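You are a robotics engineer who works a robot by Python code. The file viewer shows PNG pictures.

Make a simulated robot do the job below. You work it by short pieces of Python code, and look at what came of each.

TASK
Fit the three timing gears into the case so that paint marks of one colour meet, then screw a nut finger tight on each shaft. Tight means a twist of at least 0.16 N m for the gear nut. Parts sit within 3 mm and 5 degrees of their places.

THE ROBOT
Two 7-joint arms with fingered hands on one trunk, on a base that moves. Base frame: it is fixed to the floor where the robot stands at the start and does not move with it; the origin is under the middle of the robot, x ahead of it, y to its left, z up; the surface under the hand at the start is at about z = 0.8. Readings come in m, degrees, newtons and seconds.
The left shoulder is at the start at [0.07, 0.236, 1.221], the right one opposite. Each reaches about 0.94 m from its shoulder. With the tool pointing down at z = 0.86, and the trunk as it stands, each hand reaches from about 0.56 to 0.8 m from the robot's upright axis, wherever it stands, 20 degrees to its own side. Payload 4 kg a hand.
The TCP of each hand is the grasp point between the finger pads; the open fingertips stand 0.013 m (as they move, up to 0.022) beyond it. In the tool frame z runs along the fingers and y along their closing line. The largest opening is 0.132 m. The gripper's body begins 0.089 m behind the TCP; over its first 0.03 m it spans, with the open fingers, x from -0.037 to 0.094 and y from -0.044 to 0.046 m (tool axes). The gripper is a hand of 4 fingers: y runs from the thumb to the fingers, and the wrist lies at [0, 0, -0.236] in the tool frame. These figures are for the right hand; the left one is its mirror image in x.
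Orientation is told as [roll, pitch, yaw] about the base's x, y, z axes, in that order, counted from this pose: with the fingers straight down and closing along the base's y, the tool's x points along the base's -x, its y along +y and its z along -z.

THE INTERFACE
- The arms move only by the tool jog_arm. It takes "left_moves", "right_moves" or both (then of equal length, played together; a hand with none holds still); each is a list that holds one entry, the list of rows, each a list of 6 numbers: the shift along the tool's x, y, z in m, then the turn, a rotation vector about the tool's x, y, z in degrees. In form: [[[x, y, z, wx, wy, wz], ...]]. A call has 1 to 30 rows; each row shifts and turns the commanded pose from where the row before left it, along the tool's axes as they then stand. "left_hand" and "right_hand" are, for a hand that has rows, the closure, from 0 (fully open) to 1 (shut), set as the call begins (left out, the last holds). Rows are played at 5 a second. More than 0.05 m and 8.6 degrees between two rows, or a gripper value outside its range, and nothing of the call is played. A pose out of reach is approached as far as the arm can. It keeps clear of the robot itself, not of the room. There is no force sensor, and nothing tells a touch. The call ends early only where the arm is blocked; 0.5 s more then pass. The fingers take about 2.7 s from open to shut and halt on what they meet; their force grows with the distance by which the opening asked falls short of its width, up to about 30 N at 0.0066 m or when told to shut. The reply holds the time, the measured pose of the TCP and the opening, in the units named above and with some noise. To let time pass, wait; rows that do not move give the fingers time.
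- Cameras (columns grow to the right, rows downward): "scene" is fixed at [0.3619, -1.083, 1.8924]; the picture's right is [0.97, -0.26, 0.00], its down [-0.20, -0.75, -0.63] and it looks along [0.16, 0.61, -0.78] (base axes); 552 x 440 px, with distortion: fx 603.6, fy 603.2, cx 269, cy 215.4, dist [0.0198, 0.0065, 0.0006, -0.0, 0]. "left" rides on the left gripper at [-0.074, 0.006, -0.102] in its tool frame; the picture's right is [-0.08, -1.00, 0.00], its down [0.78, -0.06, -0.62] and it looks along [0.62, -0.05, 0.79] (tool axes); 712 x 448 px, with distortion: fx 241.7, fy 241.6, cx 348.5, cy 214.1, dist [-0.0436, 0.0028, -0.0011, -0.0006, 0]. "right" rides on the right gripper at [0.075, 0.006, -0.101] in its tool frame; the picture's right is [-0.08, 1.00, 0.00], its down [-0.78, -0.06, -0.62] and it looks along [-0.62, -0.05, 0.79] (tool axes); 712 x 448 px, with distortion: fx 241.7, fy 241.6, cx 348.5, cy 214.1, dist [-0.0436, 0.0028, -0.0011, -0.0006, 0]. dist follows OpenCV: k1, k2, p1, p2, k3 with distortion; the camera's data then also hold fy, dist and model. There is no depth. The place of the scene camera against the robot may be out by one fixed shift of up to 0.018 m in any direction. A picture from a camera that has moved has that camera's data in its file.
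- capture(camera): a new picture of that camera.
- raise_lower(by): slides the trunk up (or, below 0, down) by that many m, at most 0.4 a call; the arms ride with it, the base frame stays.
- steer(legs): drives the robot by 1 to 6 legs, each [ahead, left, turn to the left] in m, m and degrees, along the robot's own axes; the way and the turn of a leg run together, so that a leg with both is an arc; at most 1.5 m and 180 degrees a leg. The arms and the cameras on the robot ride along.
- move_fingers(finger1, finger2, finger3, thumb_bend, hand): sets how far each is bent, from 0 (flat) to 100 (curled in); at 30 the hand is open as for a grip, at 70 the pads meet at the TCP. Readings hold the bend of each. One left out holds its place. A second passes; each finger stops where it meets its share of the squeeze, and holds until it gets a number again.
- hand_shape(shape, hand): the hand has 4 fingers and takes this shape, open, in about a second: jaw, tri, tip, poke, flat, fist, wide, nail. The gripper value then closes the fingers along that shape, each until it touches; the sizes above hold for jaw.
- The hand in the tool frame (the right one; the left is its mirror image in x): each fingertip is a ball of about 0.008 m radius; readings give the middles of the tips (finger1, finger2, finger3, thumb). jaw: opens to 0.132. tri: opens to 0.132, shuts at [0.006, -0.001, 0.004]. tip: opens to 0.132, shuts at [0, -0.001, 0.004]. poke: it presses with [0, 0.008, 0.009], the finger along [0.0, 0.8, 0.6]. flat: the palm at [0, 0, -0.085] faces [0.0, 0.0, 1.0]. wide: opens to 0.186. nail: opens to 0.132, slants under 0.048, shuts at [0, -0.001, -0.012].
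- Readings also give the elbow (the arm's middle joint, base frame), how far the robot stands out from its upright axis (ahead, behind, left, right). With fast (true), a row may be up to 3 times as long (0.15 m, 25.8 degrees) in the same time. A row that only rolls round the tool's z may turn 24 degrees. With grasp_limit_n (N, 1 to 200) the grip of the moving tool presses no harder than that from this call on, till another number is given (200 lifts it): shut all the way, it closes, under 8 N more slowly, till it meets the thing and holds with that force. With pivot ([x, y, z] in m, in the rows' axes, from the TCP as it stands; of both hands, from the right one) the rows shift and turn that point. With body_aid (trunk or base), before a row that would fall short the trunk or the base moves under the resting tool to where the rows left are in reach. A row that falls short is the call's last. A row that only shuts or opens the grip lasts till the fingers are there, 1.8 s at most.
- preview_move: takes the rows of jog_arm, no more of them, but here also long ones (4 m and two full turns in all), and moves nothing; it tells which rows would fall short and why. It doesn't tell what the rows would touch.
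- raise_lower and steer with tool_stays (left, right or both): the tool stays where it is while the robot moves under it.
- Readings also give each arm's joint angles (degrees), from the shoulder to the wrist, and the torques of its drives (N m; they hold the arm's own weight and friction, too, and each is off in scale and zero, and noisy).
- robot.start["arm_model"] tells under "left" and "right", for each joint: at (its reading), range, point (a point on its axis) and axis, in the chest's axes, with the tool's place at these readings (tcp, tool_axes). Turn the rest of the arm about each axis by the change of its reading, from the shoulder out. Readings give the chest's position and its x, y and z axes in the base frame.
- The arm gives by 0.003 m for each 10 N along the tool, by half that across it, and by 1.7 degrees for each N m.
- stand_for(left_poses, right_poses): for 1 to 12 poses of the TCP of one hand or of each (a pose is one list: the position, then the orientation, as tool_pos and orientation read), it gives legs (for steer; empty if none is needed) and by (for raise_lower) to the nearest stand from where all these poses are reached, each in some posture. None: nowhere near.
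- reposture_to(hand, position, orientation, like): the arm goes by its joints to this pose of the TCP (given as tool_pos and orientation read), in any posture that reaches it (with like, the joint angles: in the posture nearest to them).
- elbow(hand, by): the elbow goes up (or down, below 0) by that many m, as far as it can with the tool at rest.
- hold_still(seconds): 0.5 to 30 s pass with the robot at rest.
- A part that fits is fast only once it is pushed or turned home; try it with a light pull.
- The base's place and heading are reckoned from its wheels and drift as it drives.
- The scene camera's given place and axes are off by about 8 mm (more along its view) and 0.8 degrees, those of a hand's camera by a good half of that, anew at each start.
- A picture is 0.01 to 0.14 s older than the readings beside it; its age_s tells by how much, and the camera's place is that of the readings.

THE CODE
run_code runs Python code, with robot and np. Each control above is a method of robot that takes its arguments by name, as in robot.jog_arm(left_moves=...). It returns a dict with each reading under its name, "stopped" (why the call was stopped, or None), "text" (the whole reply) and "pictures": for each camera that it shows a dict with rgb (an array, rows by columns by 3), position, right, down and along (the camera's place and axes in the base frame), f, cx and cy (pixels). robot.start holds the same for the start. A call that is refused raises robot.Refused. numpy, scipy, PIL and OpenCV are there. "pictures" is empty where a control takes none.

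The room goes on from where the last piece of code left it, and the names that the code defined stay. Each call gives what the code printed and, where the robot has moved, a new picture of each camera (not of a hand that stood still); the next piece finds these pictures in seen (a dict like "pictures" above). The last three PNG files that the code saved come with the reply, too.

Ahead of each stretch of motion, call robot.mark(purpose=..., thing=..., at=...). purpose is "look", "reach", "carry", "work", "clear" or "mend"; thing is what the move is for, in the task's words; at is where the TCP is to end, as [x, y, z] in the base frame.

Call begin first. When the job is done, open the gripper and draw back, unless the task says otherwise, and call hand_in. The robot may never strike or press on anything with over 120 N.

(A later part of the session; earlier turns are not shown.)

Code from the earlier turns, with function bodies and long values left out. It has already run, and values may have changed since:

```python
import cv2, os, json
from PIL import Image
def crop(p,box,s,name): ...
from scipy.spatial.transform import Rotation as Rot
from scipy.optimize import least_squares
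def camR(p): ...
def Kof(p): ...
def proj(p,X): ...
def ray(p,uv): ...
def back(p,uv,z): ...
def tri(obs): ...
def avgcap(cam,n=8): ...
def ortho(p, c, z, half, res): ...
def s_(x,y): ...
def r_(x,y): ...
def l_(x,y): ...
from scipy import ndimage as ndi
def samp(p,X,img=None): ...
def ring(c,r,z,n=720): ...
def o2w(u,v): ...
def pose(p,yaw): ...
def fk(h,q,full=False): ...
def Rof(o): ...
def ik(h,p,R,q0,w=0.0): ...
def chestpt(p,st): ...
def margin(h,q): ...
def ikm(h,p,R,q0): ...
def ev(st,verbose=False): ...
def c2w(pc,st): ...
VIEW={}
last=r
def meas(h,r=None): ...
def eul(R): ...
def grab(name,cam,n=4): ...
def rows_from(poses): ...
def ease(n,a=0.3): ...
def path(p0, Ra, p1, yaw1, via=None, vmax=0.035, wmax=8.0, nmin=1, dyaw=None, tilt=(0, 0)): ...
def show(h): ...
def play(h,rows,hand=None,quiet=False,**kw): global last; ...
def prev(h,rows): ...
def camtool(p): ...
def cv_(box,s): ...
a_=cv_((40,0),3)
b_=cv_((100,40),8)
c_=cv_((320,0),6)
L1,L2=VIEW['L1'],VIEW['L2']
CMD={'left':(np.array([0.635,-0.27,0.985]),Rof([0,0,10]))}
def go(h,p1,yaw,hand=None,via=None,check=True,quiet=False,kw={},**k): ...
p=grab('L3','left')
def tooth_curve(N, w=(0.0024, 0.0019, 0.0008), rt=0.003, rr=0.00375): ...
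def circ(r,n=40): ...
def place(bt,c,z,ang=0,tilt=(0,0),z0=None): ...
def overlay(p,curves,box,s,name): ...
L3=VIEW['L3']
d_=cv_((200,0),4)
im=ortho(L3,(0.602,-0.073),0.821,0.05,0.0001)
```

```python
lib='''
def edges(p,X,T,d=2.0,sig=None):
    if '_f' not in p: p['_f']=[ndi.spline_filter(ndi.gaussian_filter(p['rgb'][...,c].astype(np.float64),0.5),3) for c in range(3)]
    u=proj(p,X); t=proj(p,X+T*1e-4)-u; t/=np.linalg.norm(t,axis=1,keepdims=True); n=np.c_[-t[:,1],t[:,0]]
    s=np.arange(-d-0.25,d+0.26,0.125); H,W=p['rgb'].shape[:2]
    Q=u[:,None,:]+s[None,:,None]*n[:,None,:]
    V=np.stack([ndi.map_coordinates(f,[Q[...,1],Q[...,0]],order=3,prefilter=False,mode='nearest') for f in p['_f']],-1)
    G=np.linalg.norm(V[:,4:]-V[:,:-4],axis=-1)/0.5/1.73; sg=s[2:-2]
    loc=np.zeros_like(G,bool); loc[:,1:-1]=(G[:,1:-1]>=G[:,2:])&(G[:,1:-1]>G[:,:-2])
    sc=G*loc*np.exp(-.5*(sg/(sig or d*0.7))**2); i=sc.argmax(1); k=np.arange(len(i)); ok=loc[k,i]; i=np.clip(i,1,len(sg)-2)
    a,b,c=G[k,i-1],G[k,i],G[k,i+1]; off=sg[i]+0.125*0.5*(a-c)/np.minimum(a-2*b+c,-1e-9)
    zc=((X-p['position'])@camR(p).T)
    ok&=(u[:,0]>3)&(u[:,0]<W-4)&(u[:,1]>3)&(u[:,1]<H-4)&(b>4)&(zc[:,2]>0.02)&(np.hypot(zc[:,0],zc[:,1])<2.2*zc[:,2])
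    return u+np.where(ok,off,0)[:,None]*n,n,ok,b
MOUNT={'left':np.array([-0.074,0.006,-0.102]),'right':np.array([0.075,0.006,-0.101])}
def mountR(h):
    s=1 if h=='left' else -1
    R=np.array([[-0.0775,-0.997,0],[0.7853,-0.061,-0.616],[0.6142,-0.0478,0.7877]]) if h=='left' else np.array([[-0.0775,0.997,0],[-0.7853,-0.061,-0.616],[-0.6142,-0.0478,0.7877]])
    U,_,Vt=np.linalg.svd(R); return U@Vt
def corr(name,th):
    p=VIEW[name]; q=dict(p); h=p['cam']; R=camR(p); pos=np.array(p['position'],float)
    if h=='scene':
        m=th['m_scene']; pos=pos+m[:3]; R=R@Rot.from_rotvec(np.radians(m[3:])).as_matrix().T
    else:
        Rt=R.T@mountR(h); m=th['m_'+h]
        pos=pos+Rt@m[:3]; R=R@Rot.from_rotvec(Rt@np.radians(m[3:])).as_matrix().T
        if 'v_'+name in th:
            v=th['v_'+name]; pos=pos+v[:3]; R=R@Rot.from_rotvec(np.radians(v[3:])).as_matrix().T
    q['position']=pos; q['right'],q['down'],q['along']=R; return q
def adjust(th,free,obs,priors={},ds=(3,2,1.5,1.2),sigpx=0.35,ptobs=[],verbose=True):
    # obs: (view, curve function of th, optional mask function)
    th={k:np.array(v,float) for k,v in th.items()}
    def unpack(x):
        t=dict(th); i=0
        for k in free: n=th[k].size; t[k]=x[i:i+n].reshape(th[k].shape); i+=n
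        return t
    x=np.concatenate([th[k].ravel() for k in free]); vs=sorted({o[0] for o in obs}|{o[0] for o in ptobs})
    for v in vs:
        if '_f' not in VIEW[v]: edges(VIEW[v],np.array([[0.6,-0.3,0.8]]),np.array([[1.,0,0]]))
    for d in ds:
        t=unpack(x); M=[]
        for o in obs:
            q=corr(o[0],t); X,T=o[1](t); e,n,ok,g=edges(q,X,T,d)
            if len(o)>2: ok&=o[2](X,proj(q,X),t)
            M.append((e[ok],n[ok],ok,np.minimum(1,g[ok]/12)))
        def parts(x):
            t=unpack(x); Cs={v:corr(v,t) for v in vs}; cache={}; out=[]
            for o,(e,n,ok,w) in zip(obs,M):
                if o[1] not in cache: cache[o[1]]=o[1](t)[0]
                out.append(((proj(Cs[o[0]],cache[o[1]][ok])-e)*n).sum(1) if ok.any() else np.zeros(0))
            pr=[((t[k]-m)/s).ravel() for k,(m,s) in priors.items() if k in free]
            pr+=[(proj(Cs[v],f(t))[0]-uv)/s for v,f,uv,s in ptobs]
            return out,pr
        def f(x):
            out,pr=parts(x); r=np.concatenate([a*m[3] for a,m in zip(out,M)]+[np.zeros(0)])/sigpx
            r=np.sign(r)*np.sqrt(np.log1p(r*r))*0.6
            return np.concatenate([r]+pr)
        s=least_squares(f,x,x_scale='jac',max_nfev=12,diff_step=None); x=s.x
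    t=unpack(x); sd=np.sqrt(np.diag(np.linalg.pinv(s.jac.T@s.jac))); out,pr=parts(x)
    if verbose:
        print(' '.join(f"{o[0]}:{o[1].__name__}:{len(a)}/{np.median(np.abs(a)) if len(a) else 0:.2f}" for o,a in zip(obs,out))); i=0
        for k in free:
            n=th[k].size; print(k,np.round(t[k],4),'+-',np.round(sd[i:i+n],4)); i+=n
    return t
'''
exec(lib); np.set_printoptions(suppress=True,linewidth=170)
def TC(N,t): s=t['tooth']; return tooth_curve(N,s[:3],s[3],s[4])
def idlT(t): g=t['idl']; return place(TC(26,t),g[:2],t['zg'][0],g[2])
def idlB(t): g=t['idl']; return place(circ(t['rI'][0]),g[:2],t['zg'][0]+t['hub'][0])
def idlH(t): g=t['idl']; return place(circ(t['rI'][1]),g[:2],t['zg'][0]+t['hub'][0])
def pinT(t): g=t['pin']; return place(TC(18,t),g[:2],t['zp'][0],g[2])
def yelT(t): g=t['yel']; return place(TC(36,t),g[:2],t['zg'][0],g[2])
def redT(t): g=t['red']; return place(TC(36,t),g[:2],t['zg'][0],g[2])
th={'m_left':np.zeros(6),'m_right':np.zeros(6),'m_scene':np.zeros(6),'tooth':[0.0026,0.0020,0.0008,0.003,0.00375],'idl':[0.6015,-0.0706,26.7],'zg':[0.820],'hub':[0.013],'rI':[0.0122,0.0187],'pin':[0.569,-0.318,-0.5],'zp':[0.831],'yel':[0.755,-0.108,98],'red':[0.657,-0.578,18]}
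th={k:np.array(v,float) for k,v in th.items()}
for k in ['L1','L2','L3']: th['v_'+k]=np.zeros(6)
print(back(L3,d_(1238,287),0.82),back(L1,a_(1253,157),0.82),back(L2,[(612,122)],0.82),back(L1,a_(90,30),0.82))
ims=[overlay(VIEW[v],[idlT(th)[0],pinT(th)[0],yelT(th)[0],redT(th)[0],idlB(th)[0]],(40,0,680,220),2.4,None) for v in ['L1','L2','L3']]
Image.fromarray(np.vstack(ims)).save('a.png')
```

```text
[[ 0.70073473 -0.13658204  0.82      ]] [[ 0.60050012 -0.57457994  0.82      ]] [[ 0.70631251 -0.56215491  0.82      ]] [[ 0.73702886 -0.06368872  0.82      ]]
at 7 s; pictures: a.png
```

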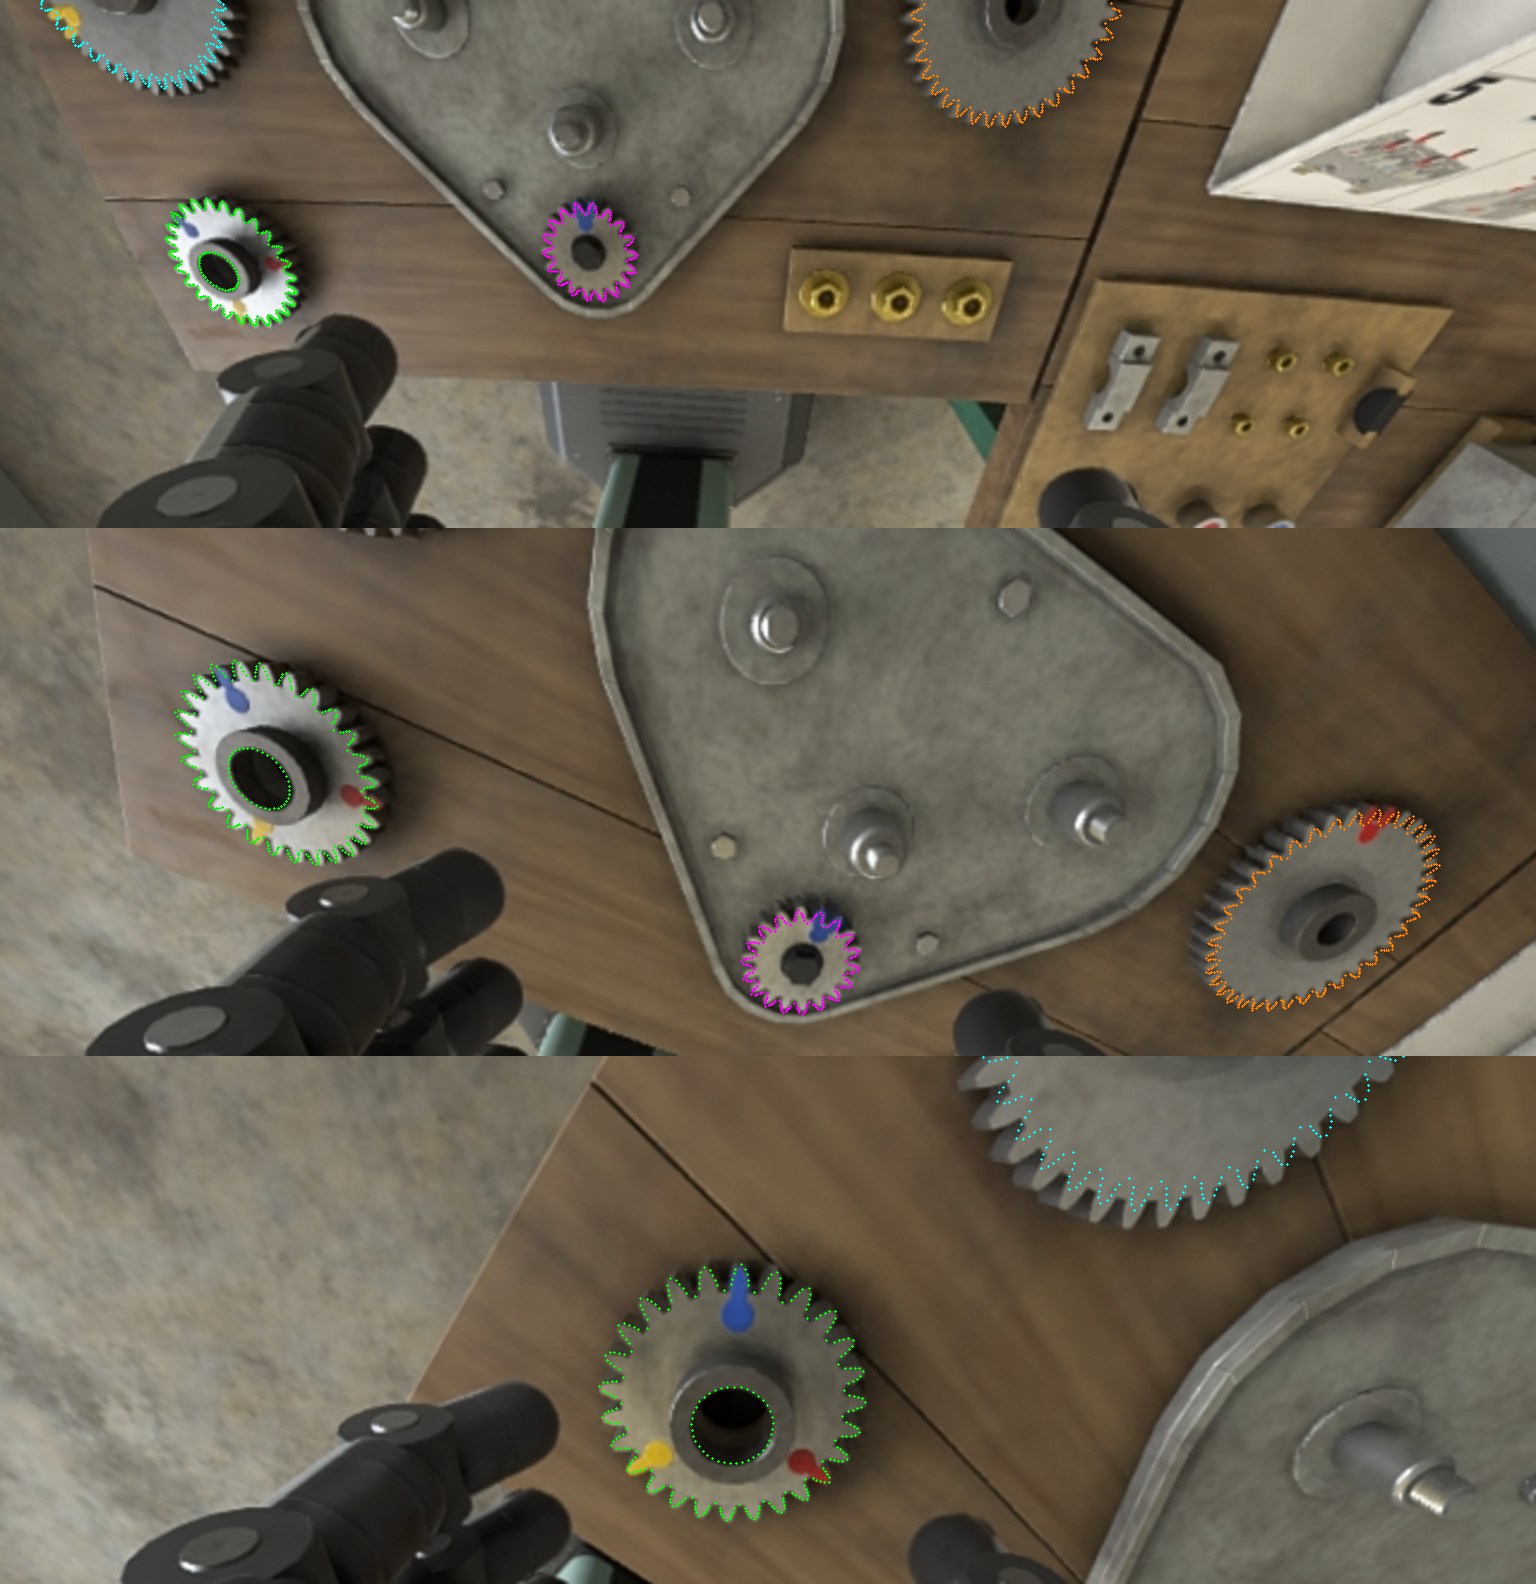

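```python
def score(p,X,T):
    if '_g' not in p:
        f=ndi.gaussian_filter(p['rgb'].astype(np.float32),(0.5,0.5,0)); gy,gx=np.gradient(f,axis=(0,1)); p['_g']=(gx.mean(2),gy.mean(2))
    u=proj(p,X); t=proj(p,X+T*1e-4)-u; t/=np.linalg.norm(t,axis=1,keepdims=True)
    gx=ndi.map_coordinates(p['_g'][0],[u[:,1],u[:,0]],order=1); gy=ndi.map_coordinates(p['_g'][1],[u[:,1],u[:,0]],order=1)
    return np.sqrt(np.abs(-t[:,1]*gx+t[:,0]*gy)).mean()
def coarse(th,key,fn,views,rxy=0.005,sxy=0.001,ra=5,sa=1.25):
    Cs=[corr(v,th) for v in views]; best=(-1,None); t=dict(th)
    for dx in np.arange(-rxy,rxy+1e-6,sxy):
      for dy in np.arange(-rxy,rxy+1e-6,sxy):
        for da in np.arange(-ra,ra+1e-6,sa):
            t[key]=th[key].copy(); t[key][:3]+=[dx,dy,da]; X,T=fn(t); s=sum(score(c,X,T) for c in Cs)
            if s>best[0]: best=(s,t[key])
    print(key,best); th[key]=best[1]
th['yel']=np.array([0.751,-0.112,98.]);th['pin']=np.array([0.569,-0.318,-1.5])
coarse(th,'yel',yelT,['L3']); coarse(th,'red',redT,['L1','L2']); coarse(th,'pin',pinT,['L1','L2'],0.003,0.00075,6,1.5)
obs=[(v,f) for v in ['L1','L2','L3'] for f in [idlT,idlB,idlH]]+[('L1',pinT),('L2',pinT),('L1',yelT),('L3',yelT),('L1',redT),('L2',redT)]
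PR={'m_left':(0,np.array([.003]*3+[.3]*3)),'m_right':(0,np.array([.003]*3+[.3]*3)),'m_scene':(0,np.array([.015]*3+[.8]*3))}
for k in ['L1','L2','L3']: PR['v_'+k]=(0,np.array([.0005]*3+[.1]*3))
th=adjust(th,['m_left','idl','zg','hub','rI','pin','zp','yel','red','tooth','v_L1','v_L2','v_L3'],obs,PR,ds=(2,1.5,1.2,1.0))
```

```text
yel (np.float64(1.7590301394459447), array([ 0.751, -0.11 , 98.   ]))
red (np.float64(5.970448502323136), array([ 0.658, -0.574, 19.25 ]))
pin (np.float64(9.908463964476375), array([ 0.5705, -0.318 , -1.5   ]))
L1:idlT:260/0.14 L1:idlB:40/0.08 L1:idlH:39/0.11 L2:idlT:260/0.10 L2:idlB:40/0.12 L2:idlH:40/0.17 L3:idlT:256/0.11 L3:idlB:40/0.18 L3:idlH:39/0.27 L1:pinT:178/0.13 L2:pinT:180/0.11 L1:yelT:146/0.10 L3:yelT:134/0.08 L1:redT:171/0.10 L2:redT:360/0.09
m_left [ 0.0013  0.0002 -0.      0.0187  0.0003 -0.0128] +- [0.0019 0.0022 0.003  0.0728 0.0822 0.2128]
idl [ 0.5998 -0.0714 27.1445] +- [0.0017 0.002  0.2205]
zg [0.8194] +- [0.0031]
hub [0.0139] +- [0.0001]
rI [0.0125 0.0188] +- [0.0001 0.0001]
pin [ 0.5694 -0.3176 -1.4584] +- [0.0016 0.0019 0.2447]
zp [0.8313] +- [0.0031]
yel [ 0.7497 -0.1099 98.509 ] +- [0.002  0.0024 0.2282]
red [ 0.6564 -0.5753 18.557 ] +- [0.0022 0.0022 0.2175]
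tooth [0.0028 0.0024 0.0011 0.003  0.0036] +- [0.0001 0.     0.0001 0.0001 0.0001]
v_L1 [ 0.0001  0.     -0.0002 -0.0885 -0.0229  0.0256] +- [0.0005 0.0005 0.0004 0.0684 0.081  0.0616]
v_L2 [-0.0001  0.      0.0005  0.0599  0.0283 -0.0554] +- [0.0004 0.0004 0.0003 0.0672 0.0733 0.0611]
v_L3 [ 0.0001 -0.0001 -0.0003  0.003   0.0287  0.0316] +- [0.0005 0.0005 0.0004 0.0856 0.0804 0.0708]
at 7 s; pictures: none, as the robot has not moved
```

```python
def toolpose(name,th):
    # tool pose implied by the (uncorrected) camera data and the nominal mount
    p=VIEW[name]; h=p['cam']; Rt=camR(p).T@mountR(h); pos=p['position']-Rt@MOUNT[h]
    if 'v_'+name in th:
        v=th['v_'+name]; Rv=Rot.from_rotvec(np.radians(v[3:])).as_matrix(); Rt=Rv@Rt; pos=p['position']+v[:3]-Rt@MOUNT[h]
    return pos,Rt
def ball(q,c,r,n=40):
    d=c-q['position']; L=np.linalg.norm(d); d/=L; a=np.cross(d,[0,0,1.]); a/=np.linalg.norm(a); b=np.cross(d,a)
    t=np.arange(n)*2*np.pi/n; rr=r*np.sqrt(1-(r/L)**2)
    return c-d*r*r/L+rr*(np.cos(t)[:,None]*a+np.sin(t)[:,None]*b),(-np.sin(t)[:,None]*a+np.cos(t)[:,None]*b)
ims=[]
for v in ['L1','L2','L3']:
    q=corr(v,th); pos,Rt=toolpose(v,th); print(v,pos,eul(Rt),q['rd']['left_tool_pos'],q['rd']['left_orientation'])
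    ims.append(overlay(q,[ball(q,pos+Rt@np.array(t),0.008)[0] for t in q['rd']['left_fingertips']],(150,120,530,260),4,None))
Image.fromarray(np.vstack(ims)).save('a.png')
```

```text
L1 [ 0.57524267 -0.41793249  1.11780747] [  0.1583715    0.20753445 -13.20277085] [0.5758, -0.4156, 1.1184] [0.2, 0.3, -13.2]
L2 [ 0.63389881 -0.26955112  0.98474762] [-0.29563481 -0.234417    9.80067616] [0.6334, -0.2687, 0.9856] [-0.3, -0.3, 9.8]
L3 [ 0.60163879 -0.07407451  0.89390814] [ 0.02133354 -0.09128016 25.90407622] [0.602, -0.0729, 0.8953] [0.0, -0.1, 25.9]
at 7 s; pictures: a.png
```

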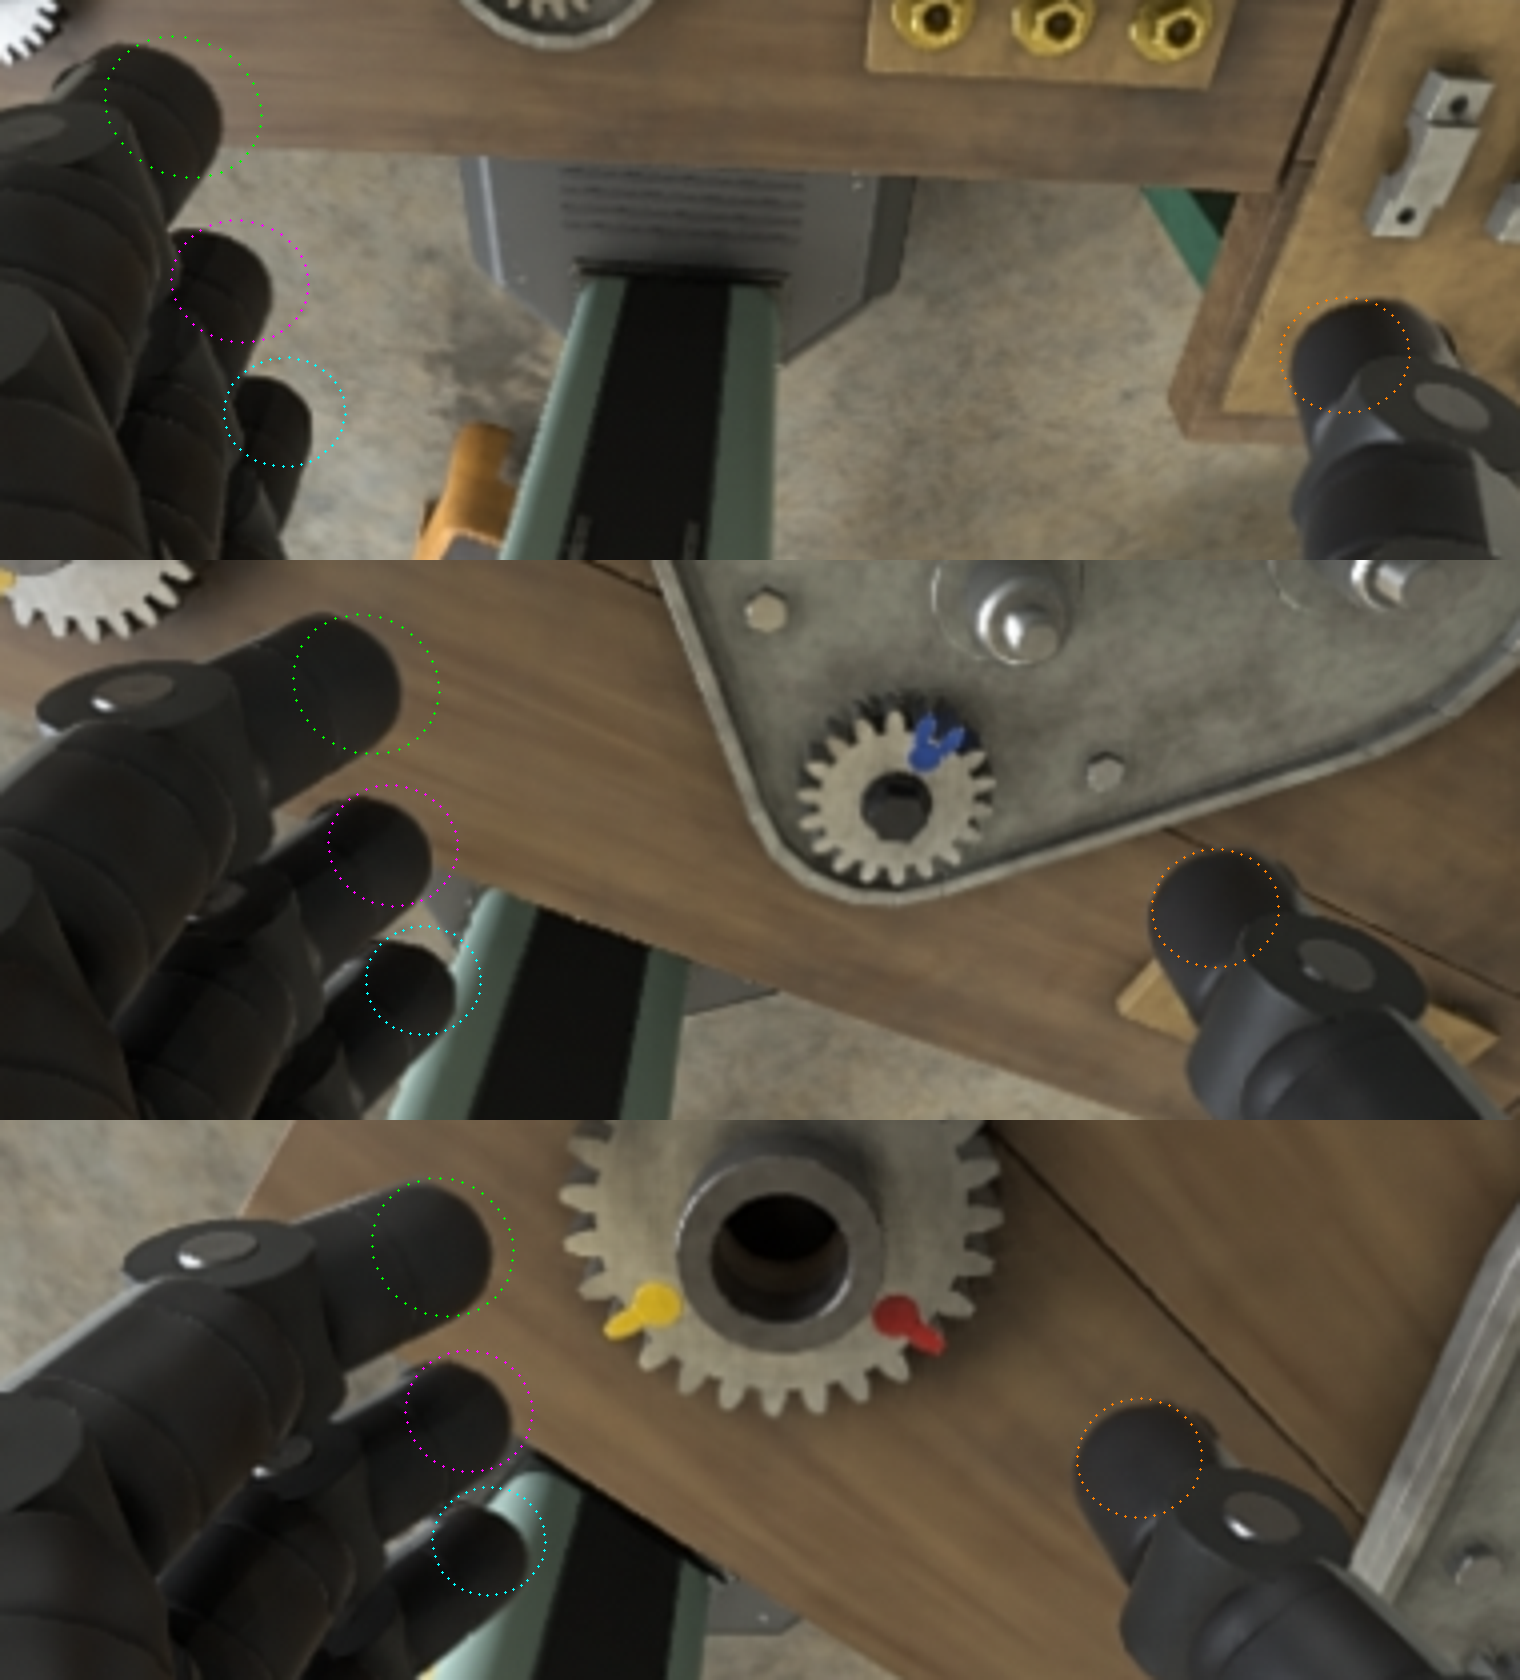

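```python
MOUNT['left']=np.array([-0.074,0.0055,-0.1015])
print('table',tri([(corr('L1',th),a_(133,248)),(corr('L3',th),d_(349,45)),(corr('L2',th),(40+(95+.5)/2.4-.5,(586-528+.5)/2.4-.5))]))
yw=26
tg=np.r_[th['idl'][:2],0.8338]+Rof([0,0,yw])@[0,0.001,0]
print(tg,CMD['left'][0])
go('left',tg,yw,hand=0.55,via=[tg+[0,0,0.03]],vmax=0.02,nmin=5)
p=grab('L4','left'); crop(p,(200,80,520,320),4,'a.png'); print(camtool(p),toolpose('L4',th)[0])
```

```text
table (array([0.65357916, 0.00101279, 0.80472808]), [array([-0.1,  0.3]), array([0. , 0.2]), array([ 0.2, -0.5])])
[ 0.59935578 -0.07046898  0.8338    ] [ 0.602 -0.073  0.895]
t=9.3 stop=None pos=[0.5988, -0.0702, 0.8335] ori=[0.1, -0.2, 26.0] w=0.0597 bend=[52.0, 52.0, 52.0, 52.0]
   q=[104.8, 49.6, -123.5, 123.0, -66.3, -3.9, -71.0] tau=[15.13, -2.65, 5.97, 0.26, 0.14, -0.18, 0.3]
   tips=[[-0.0226, 0.0381, 0.0059], [-0.0007, 0.0379, 0.0052], [0.023, 0.0383, 0.0066], [-0.0002, -0.0392, 0.0028]] chest=[0.1347, -0.2188, 1.2191]
rows 5
(array([-0.0737,  0.0047, -0.1018]), array([[-0.0767, -0.9971, -0.0012],
       [ 0.7847, -0.0596, -0.617 ],
       [ 0.6152, -0.0482,  0.7869]])) [ 0.59875874 -0.07118126  0.83392616]
at 9 s; pictures: scene, left, a.png
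```

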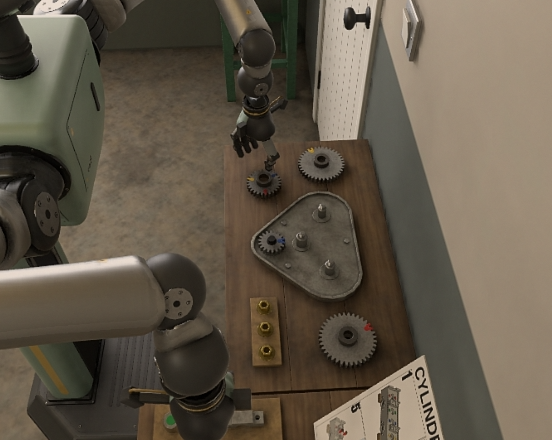

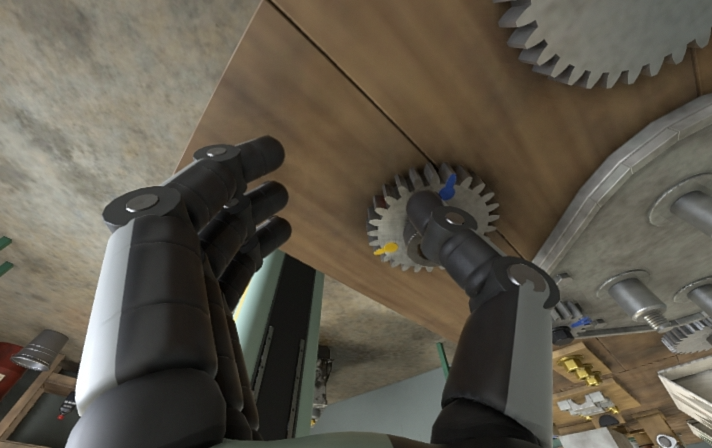

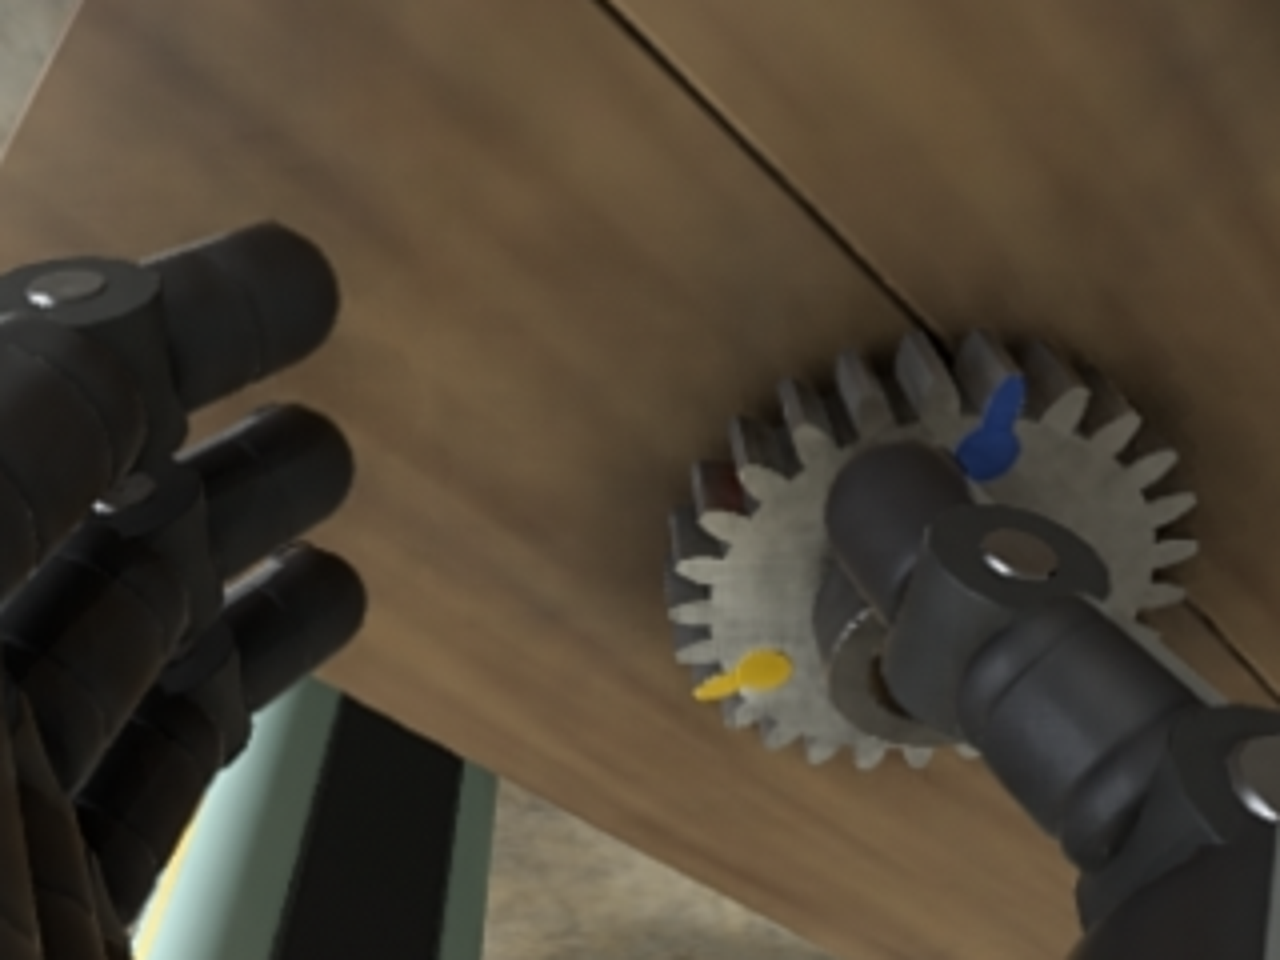

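```python
th['v_L4']=np.zeros(6); PR['v_L4']=PR['v_L1']
e_=cv_((200,80),4); q=corr('L4',th)
bd=back(q,e_(988,450),0.8194)[0]; yd=back(q,e_(765,670),0.8194)[0]; print(bd,yd,np.linalg.norm(bd-yd))
# blue at a, yellow at a+124.6, both at radius r
zb,zy=bd[0]+1j*bd[1],yd[0]+1j*yd[1]; w=np.exp(1j*np.radians(124.6)); A=(zy-zb)/(w-1); c=zb-A; print(c,abs(A),np.degrees(np.angle(A)))
th['idl2']=np.array([c.real,c.imag,np.degrees(np.angle(A))]); th['t2']=np.array([0.8194,0,0])
def idl2T(t): g=t['idl2']; return place(TC(26,t),g[:2],t['t2'][0],g[2],t['t2'][1:])
def nothumb4(X,u,t): return ~((u[:,1]>232)&(u[:,0]>437))
obs2=obs+[('L4',yelT),('L4',idl2T,nothumb4)]
th=adjust(th,['m_left','idl','zg','pin','zp','yel','red','v_L1','v_L2','v_L3','v_L4','idl2','t2'],obs2,PR,ds=(3,2,1.5,1.0))
q=corr('L4',th); pos,Rt=toolpose('L4',th)
tips=[pos+Rt@np.array(t) for t in q['rd']['left_fingertips']]; print(np.array(tips)); print(np.linalg.norm(np.array(tips)[:,:2]-th['idl'][:2],axis=1),np.linalg.norm(np.array(tips)[:,:2]-th['idl2'][:2],axis=1))
overlay(q,[idl2T(th)[0],place(circ(0.0188),th['idl2'],th['t2'][0]+.0139)[0],idlT(th)[0]]+[ball(q,t,0.008)[0] for t in tips],(200,80,520,320),4,'a.png')
grab('S4','scene'); crop(VIEW['S4'],(210,90,350,220),8,'b.png')
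```

```text
[ 0.62563985 -0.1206344   0.8194    ] [ 0.57336942 -0.11966893  0.8194    ] 0.05227935161738306
(0.5992511959011699-0.13387296242450056j) 0.02952322565731005 26.64183647105298
L1:idlT:260/0.13 L1:idlB:40/0.08 L1:idlH:39/0.11 L2:idlT:260/0.10 L2:idlB:40/0.12 L2:idlH:40/0.17 L3:idlT:256/0.11 L3:idlB:40/0.17 L3:idlH:39/0.27 L1:pinT:178/0.13 L2:pinT:180/0.11 L1:yelT:146/0.10 L3:yelT:134/0.07 L1:redT:171/0.10 L2:redT:360/0.09 L4:yelT:105/0.09 L4:idl2T:204/0.09
m_left [ 0.0012  0.0004 -0.      0.021  -0.0011  0.03  ] +- [0.0012 0.0022 0.003  0.0652 0.0803 0.2072]
idl [ 0.6001 -0.0712 27.1075] +- [0.0012 0.0019 0.2152]
zg [0.8194] +- [0.003]
pin [ 0.5696 -0.3174 -1.4992] +- [0.0012 0.0018 0.2397]
zp [0.8312] +- [0.003]
yel [ 0.7499 -0.1098 98.4758] +- [0.0012 0.0024 0.2172]
red [ 0.6564 -0.5752 18.5135] +- [0.0017 0.0021 0.2113]
v_L1 [ 0.      0.0001 -0.0003 -0.0857 -0.0189  0.0276] +- [0.0005 0.0005 0.0003 0.0667 0.0799 0.059 ]
v_L2 [-0.     -0.      0.0005  0.0602  0.0208 -0.0526] +- [0.0004 0.0003 0.0003 0.064  0.0723 0.0589]
v_L3 [ 0.0003 -0.0001 -0.0003  0.0085  0.0108  0.0403] +- [0.0004 0.0004 0.0003 0.0802 0.0771 0.064 ]
v_L4 [-0.0003  0.      0.     -0.0076  0.02   -0.0183] +- [0.0004 0.0004 0.0004 0.0886 0.0906 0.0776]
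idl2 [ 0.5984 -0.1333 26.016 ] +- [0.0012 0.0019 0.2388]
t2 [ 0.8194  0.1095 -0.0355] +- [0.003 0.186 0.183]
[[ 0.6020745  -0.02697632  0.82814589]
 [ 0.58246624 -0.0367346   0.8288032 ]
 [ 0.56098004 -0.04673773  0.82735732]
 [ 0.61573113 -0.10629252  0.8311619 ]]
[0.0442553  0.03870523 0.04613522 0.03842611] [0.10636228 0.09785411 0.09429773 0.03204958]
at 9 s; pictures: a.png, b.png
```

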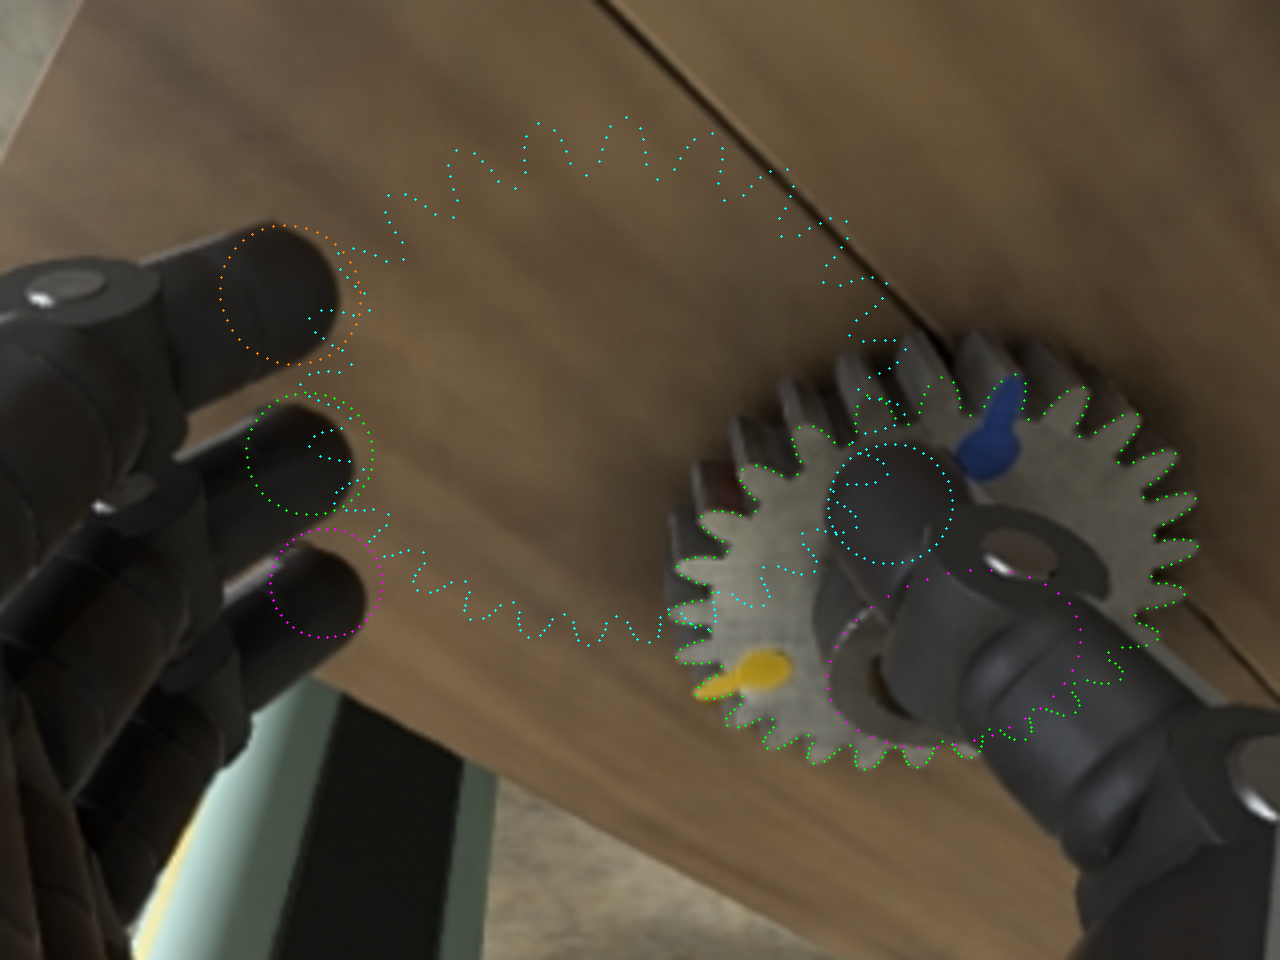

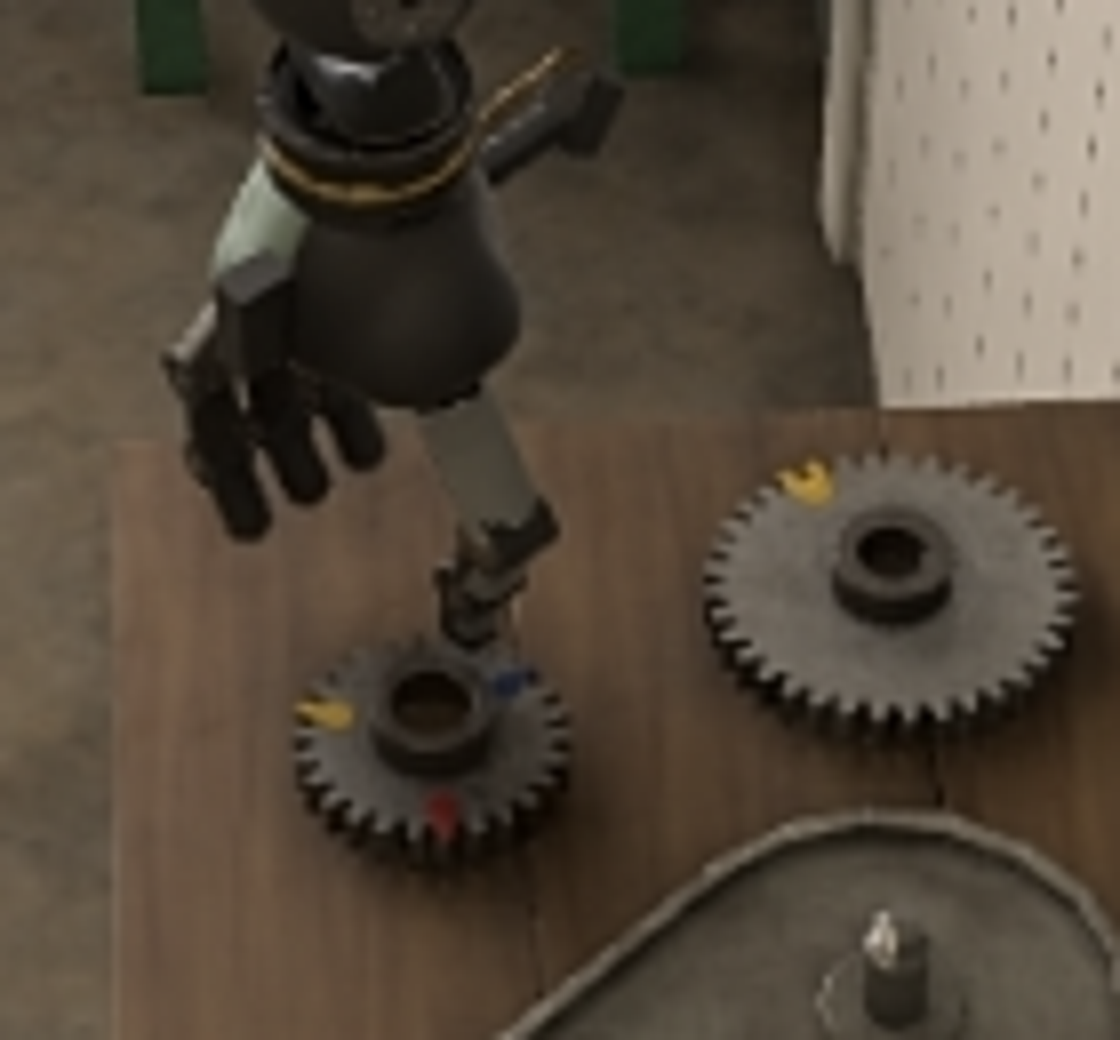

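```python
tg=np.r_[th['idl2'][:2],0.8343]+Rof([0,0,yw])@[0,0.0007,0]
p0=CMD['left'][0]
via=[p0+[0,0,0.035],(p0+tg)/2+[0,0,0.035],tg+[0,0,0.035]]
P_=path(*CMD['left'],tg,yw,via=via,vmax=0.016)
for pp,RR in P_:
    T_=np.array([pp+RR@np.array(t) for t in last['left_fingertips']]); d=np.linalg.norm(T_[:,:2]-th['idl2'][:2],axis=1)
    cl=np.hypot(np.maximum(d-0.0188,0),np.maximum(T_[:,2]-0.8333,0))-0.008; print(pp.round(4),cl.round(4))
robot.mark(purpose='mend',thing='idler timing gear',at=[float(x) for x in tg])
go('left',tg,yw,hand=0.6,via=via,vmax=0.016)
p=grab('L5','left'); crop(p,(200,80,520,320),4,'a.png')
```

```text
[ 0.5994 -0.0705  0.8338] [0.0803 0.0715 0.0677 0.0064]
[ 0.5994 -0.0707  0.8381] [0.0801 0.0713 0.0675 0.0063]
[ 0.5993 -0.0728  0.8475] [0.0783 0.0698 0.066  0.0088]
[ 0.5991 -0.0814  0.8586] [0.0718 0.0637 0.0605 0.0152]
[ 0.5989 -0.0944  0.864 ] [0.061  0.0536 0.0516 0.0199]
[ 0.5986 -0.1085  0.8641] [0.0481 0.0415 0.0412 0.0201]
[ 0.5983 -0.1216  0.859 ] [0.034  0.0283 0.0303 0.0171]
[ 0.5982 -0.1303  0.848 ] [0.0218 0.0159 0.0209 0.0133]
[ 0.5981 -0.1325  0.8386] [0.0183 0.012  0.0186 0.0117]
[ 0.5981 -0.1326  0.8343] [0.0181 0.0118 0.0185 0.0117]
t=11.6 stop=None pos=[0.5973, -0.1332, 0.835] ori=[0.1, -0.2, 26.0] w=0.0533 bend=[54.0, 54.0, 54.0, 54.0]
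   q=[101.9, 39.3, -119.3, 119.7, -66.8, -2.6, -63.2] tau=[16.86, -0.9, 5.99, 0.39, 0.19, -0.28, 0.32]
   tips=[[-0.0225, 0.035, 0.0054], [0.0, 0.0349, 0.005], [0.0237, 0.0352, 0.0049], [0.0007, -0.0362, 0.0032]] chest=[0.1348, -0.2192, 1.2191]
rows 9
at 12 s; pictures: scene, left, a.png
```

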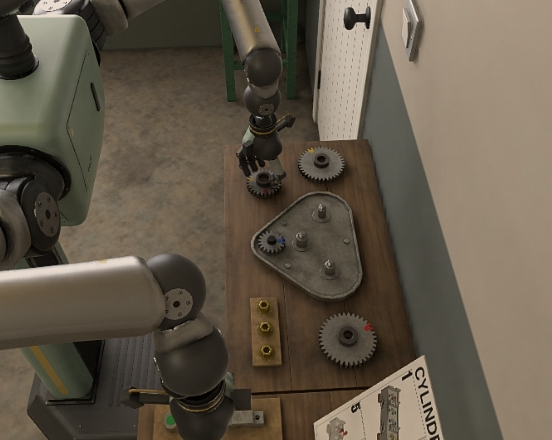

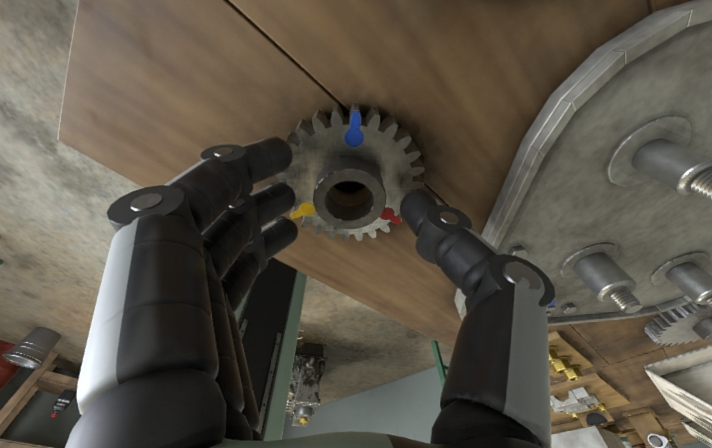

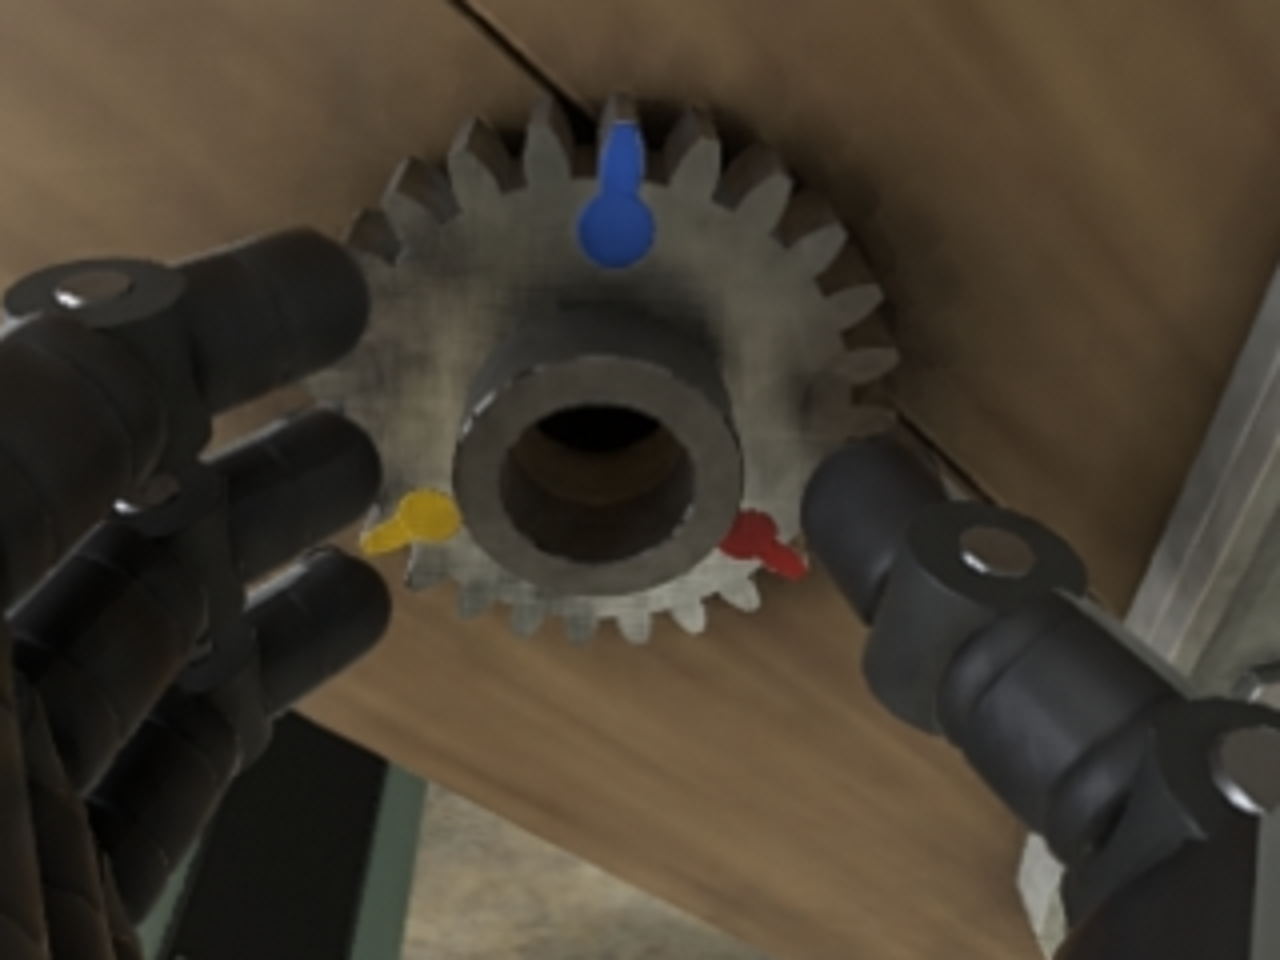

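```python
def newview(n):
    th['v_'+n]=np.zeros(6); PR['v_'+n]=PR['v_L1']
newview('L5')
def nof5(X,u,t): return (u[:,0]>297)&(u[:,0]<400)|(u[:,1]<135)
obs2=obs2+[('L5',idl2T,nof5)]
th=adjust(th,['idl2','t2','v_L4','v_L5'],[o for o in obs2 if o[0] in('L4','L5')],PR,ds=(3,2,1.5,1.0))
pos,Rt=toolpose('L5',th); print('gear face in tool',Rt.T@(np.r_[th['idl2'][:2],th['t2'][0]]-pos))
robot.mark(purpose='reach',thing='idler timing gear',at=[float(x) for x in tg])
CMD['left']=(CMD['left'][0]+[0,0,-0.0008],CMD['left'][1])
play('left',[[0,0,0.0008,0,0,0]]+[[0]*6]*4,hand=1.0)
p=grab('L6','left'); crop(p,(200,80,520,320),4,'a.png')
```

```text
L4:yelT:105/0.09 L4:idl2T:204/0.10 L5:idl2T:137/0.11
idl2 [ 0.5984 -0.1334 26.0819] +- [0.0001 0.0002 0.0849]
t2 [ 0.8193  0.0898 -0.0856] +- [0.0003 0.1503 0.1356]
v_L4 [-0.0003  0.     -0.     -0.0092  0.0155  0.0049] +- [0.0002 0.0002 0.0003 0.0797 0.0778 0.0568]
v_L5 [ 0.0002  0.0003  0.      0.0184 -0.0069 -0.0421] +- [0.0002 0.0003 0.0003 0.0893 0.0885 0.0782]
gear face in tool [-0.00085843 -0.00002876  0.01503234]
t=13.9 stop=None pos=[0.5973, -0.1329, 0.8345] ori=[0.1, -0.2, 26.0] w=0.0255 bend=[70.0, 59.0, 66.0, 59.0]
   q=[101.8, 39.3, -119.3, 119.7, -66.7, -2.7, -63.3] tau=[17.03, -1.29, 6.2, 0.1, 0.2, -0.19, 0.29]
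   tips=[[-0.0237, 0.0072, 0.0053], [-0.0001, 0.026, 0.0059], [0.0227, 0.014, 0.0043], [-0.0003, -0.0292, 0.0035]] chest=[0.1348, -0.2192, 1.2191]
at 14 s; pictures: scene, left, a.png
```

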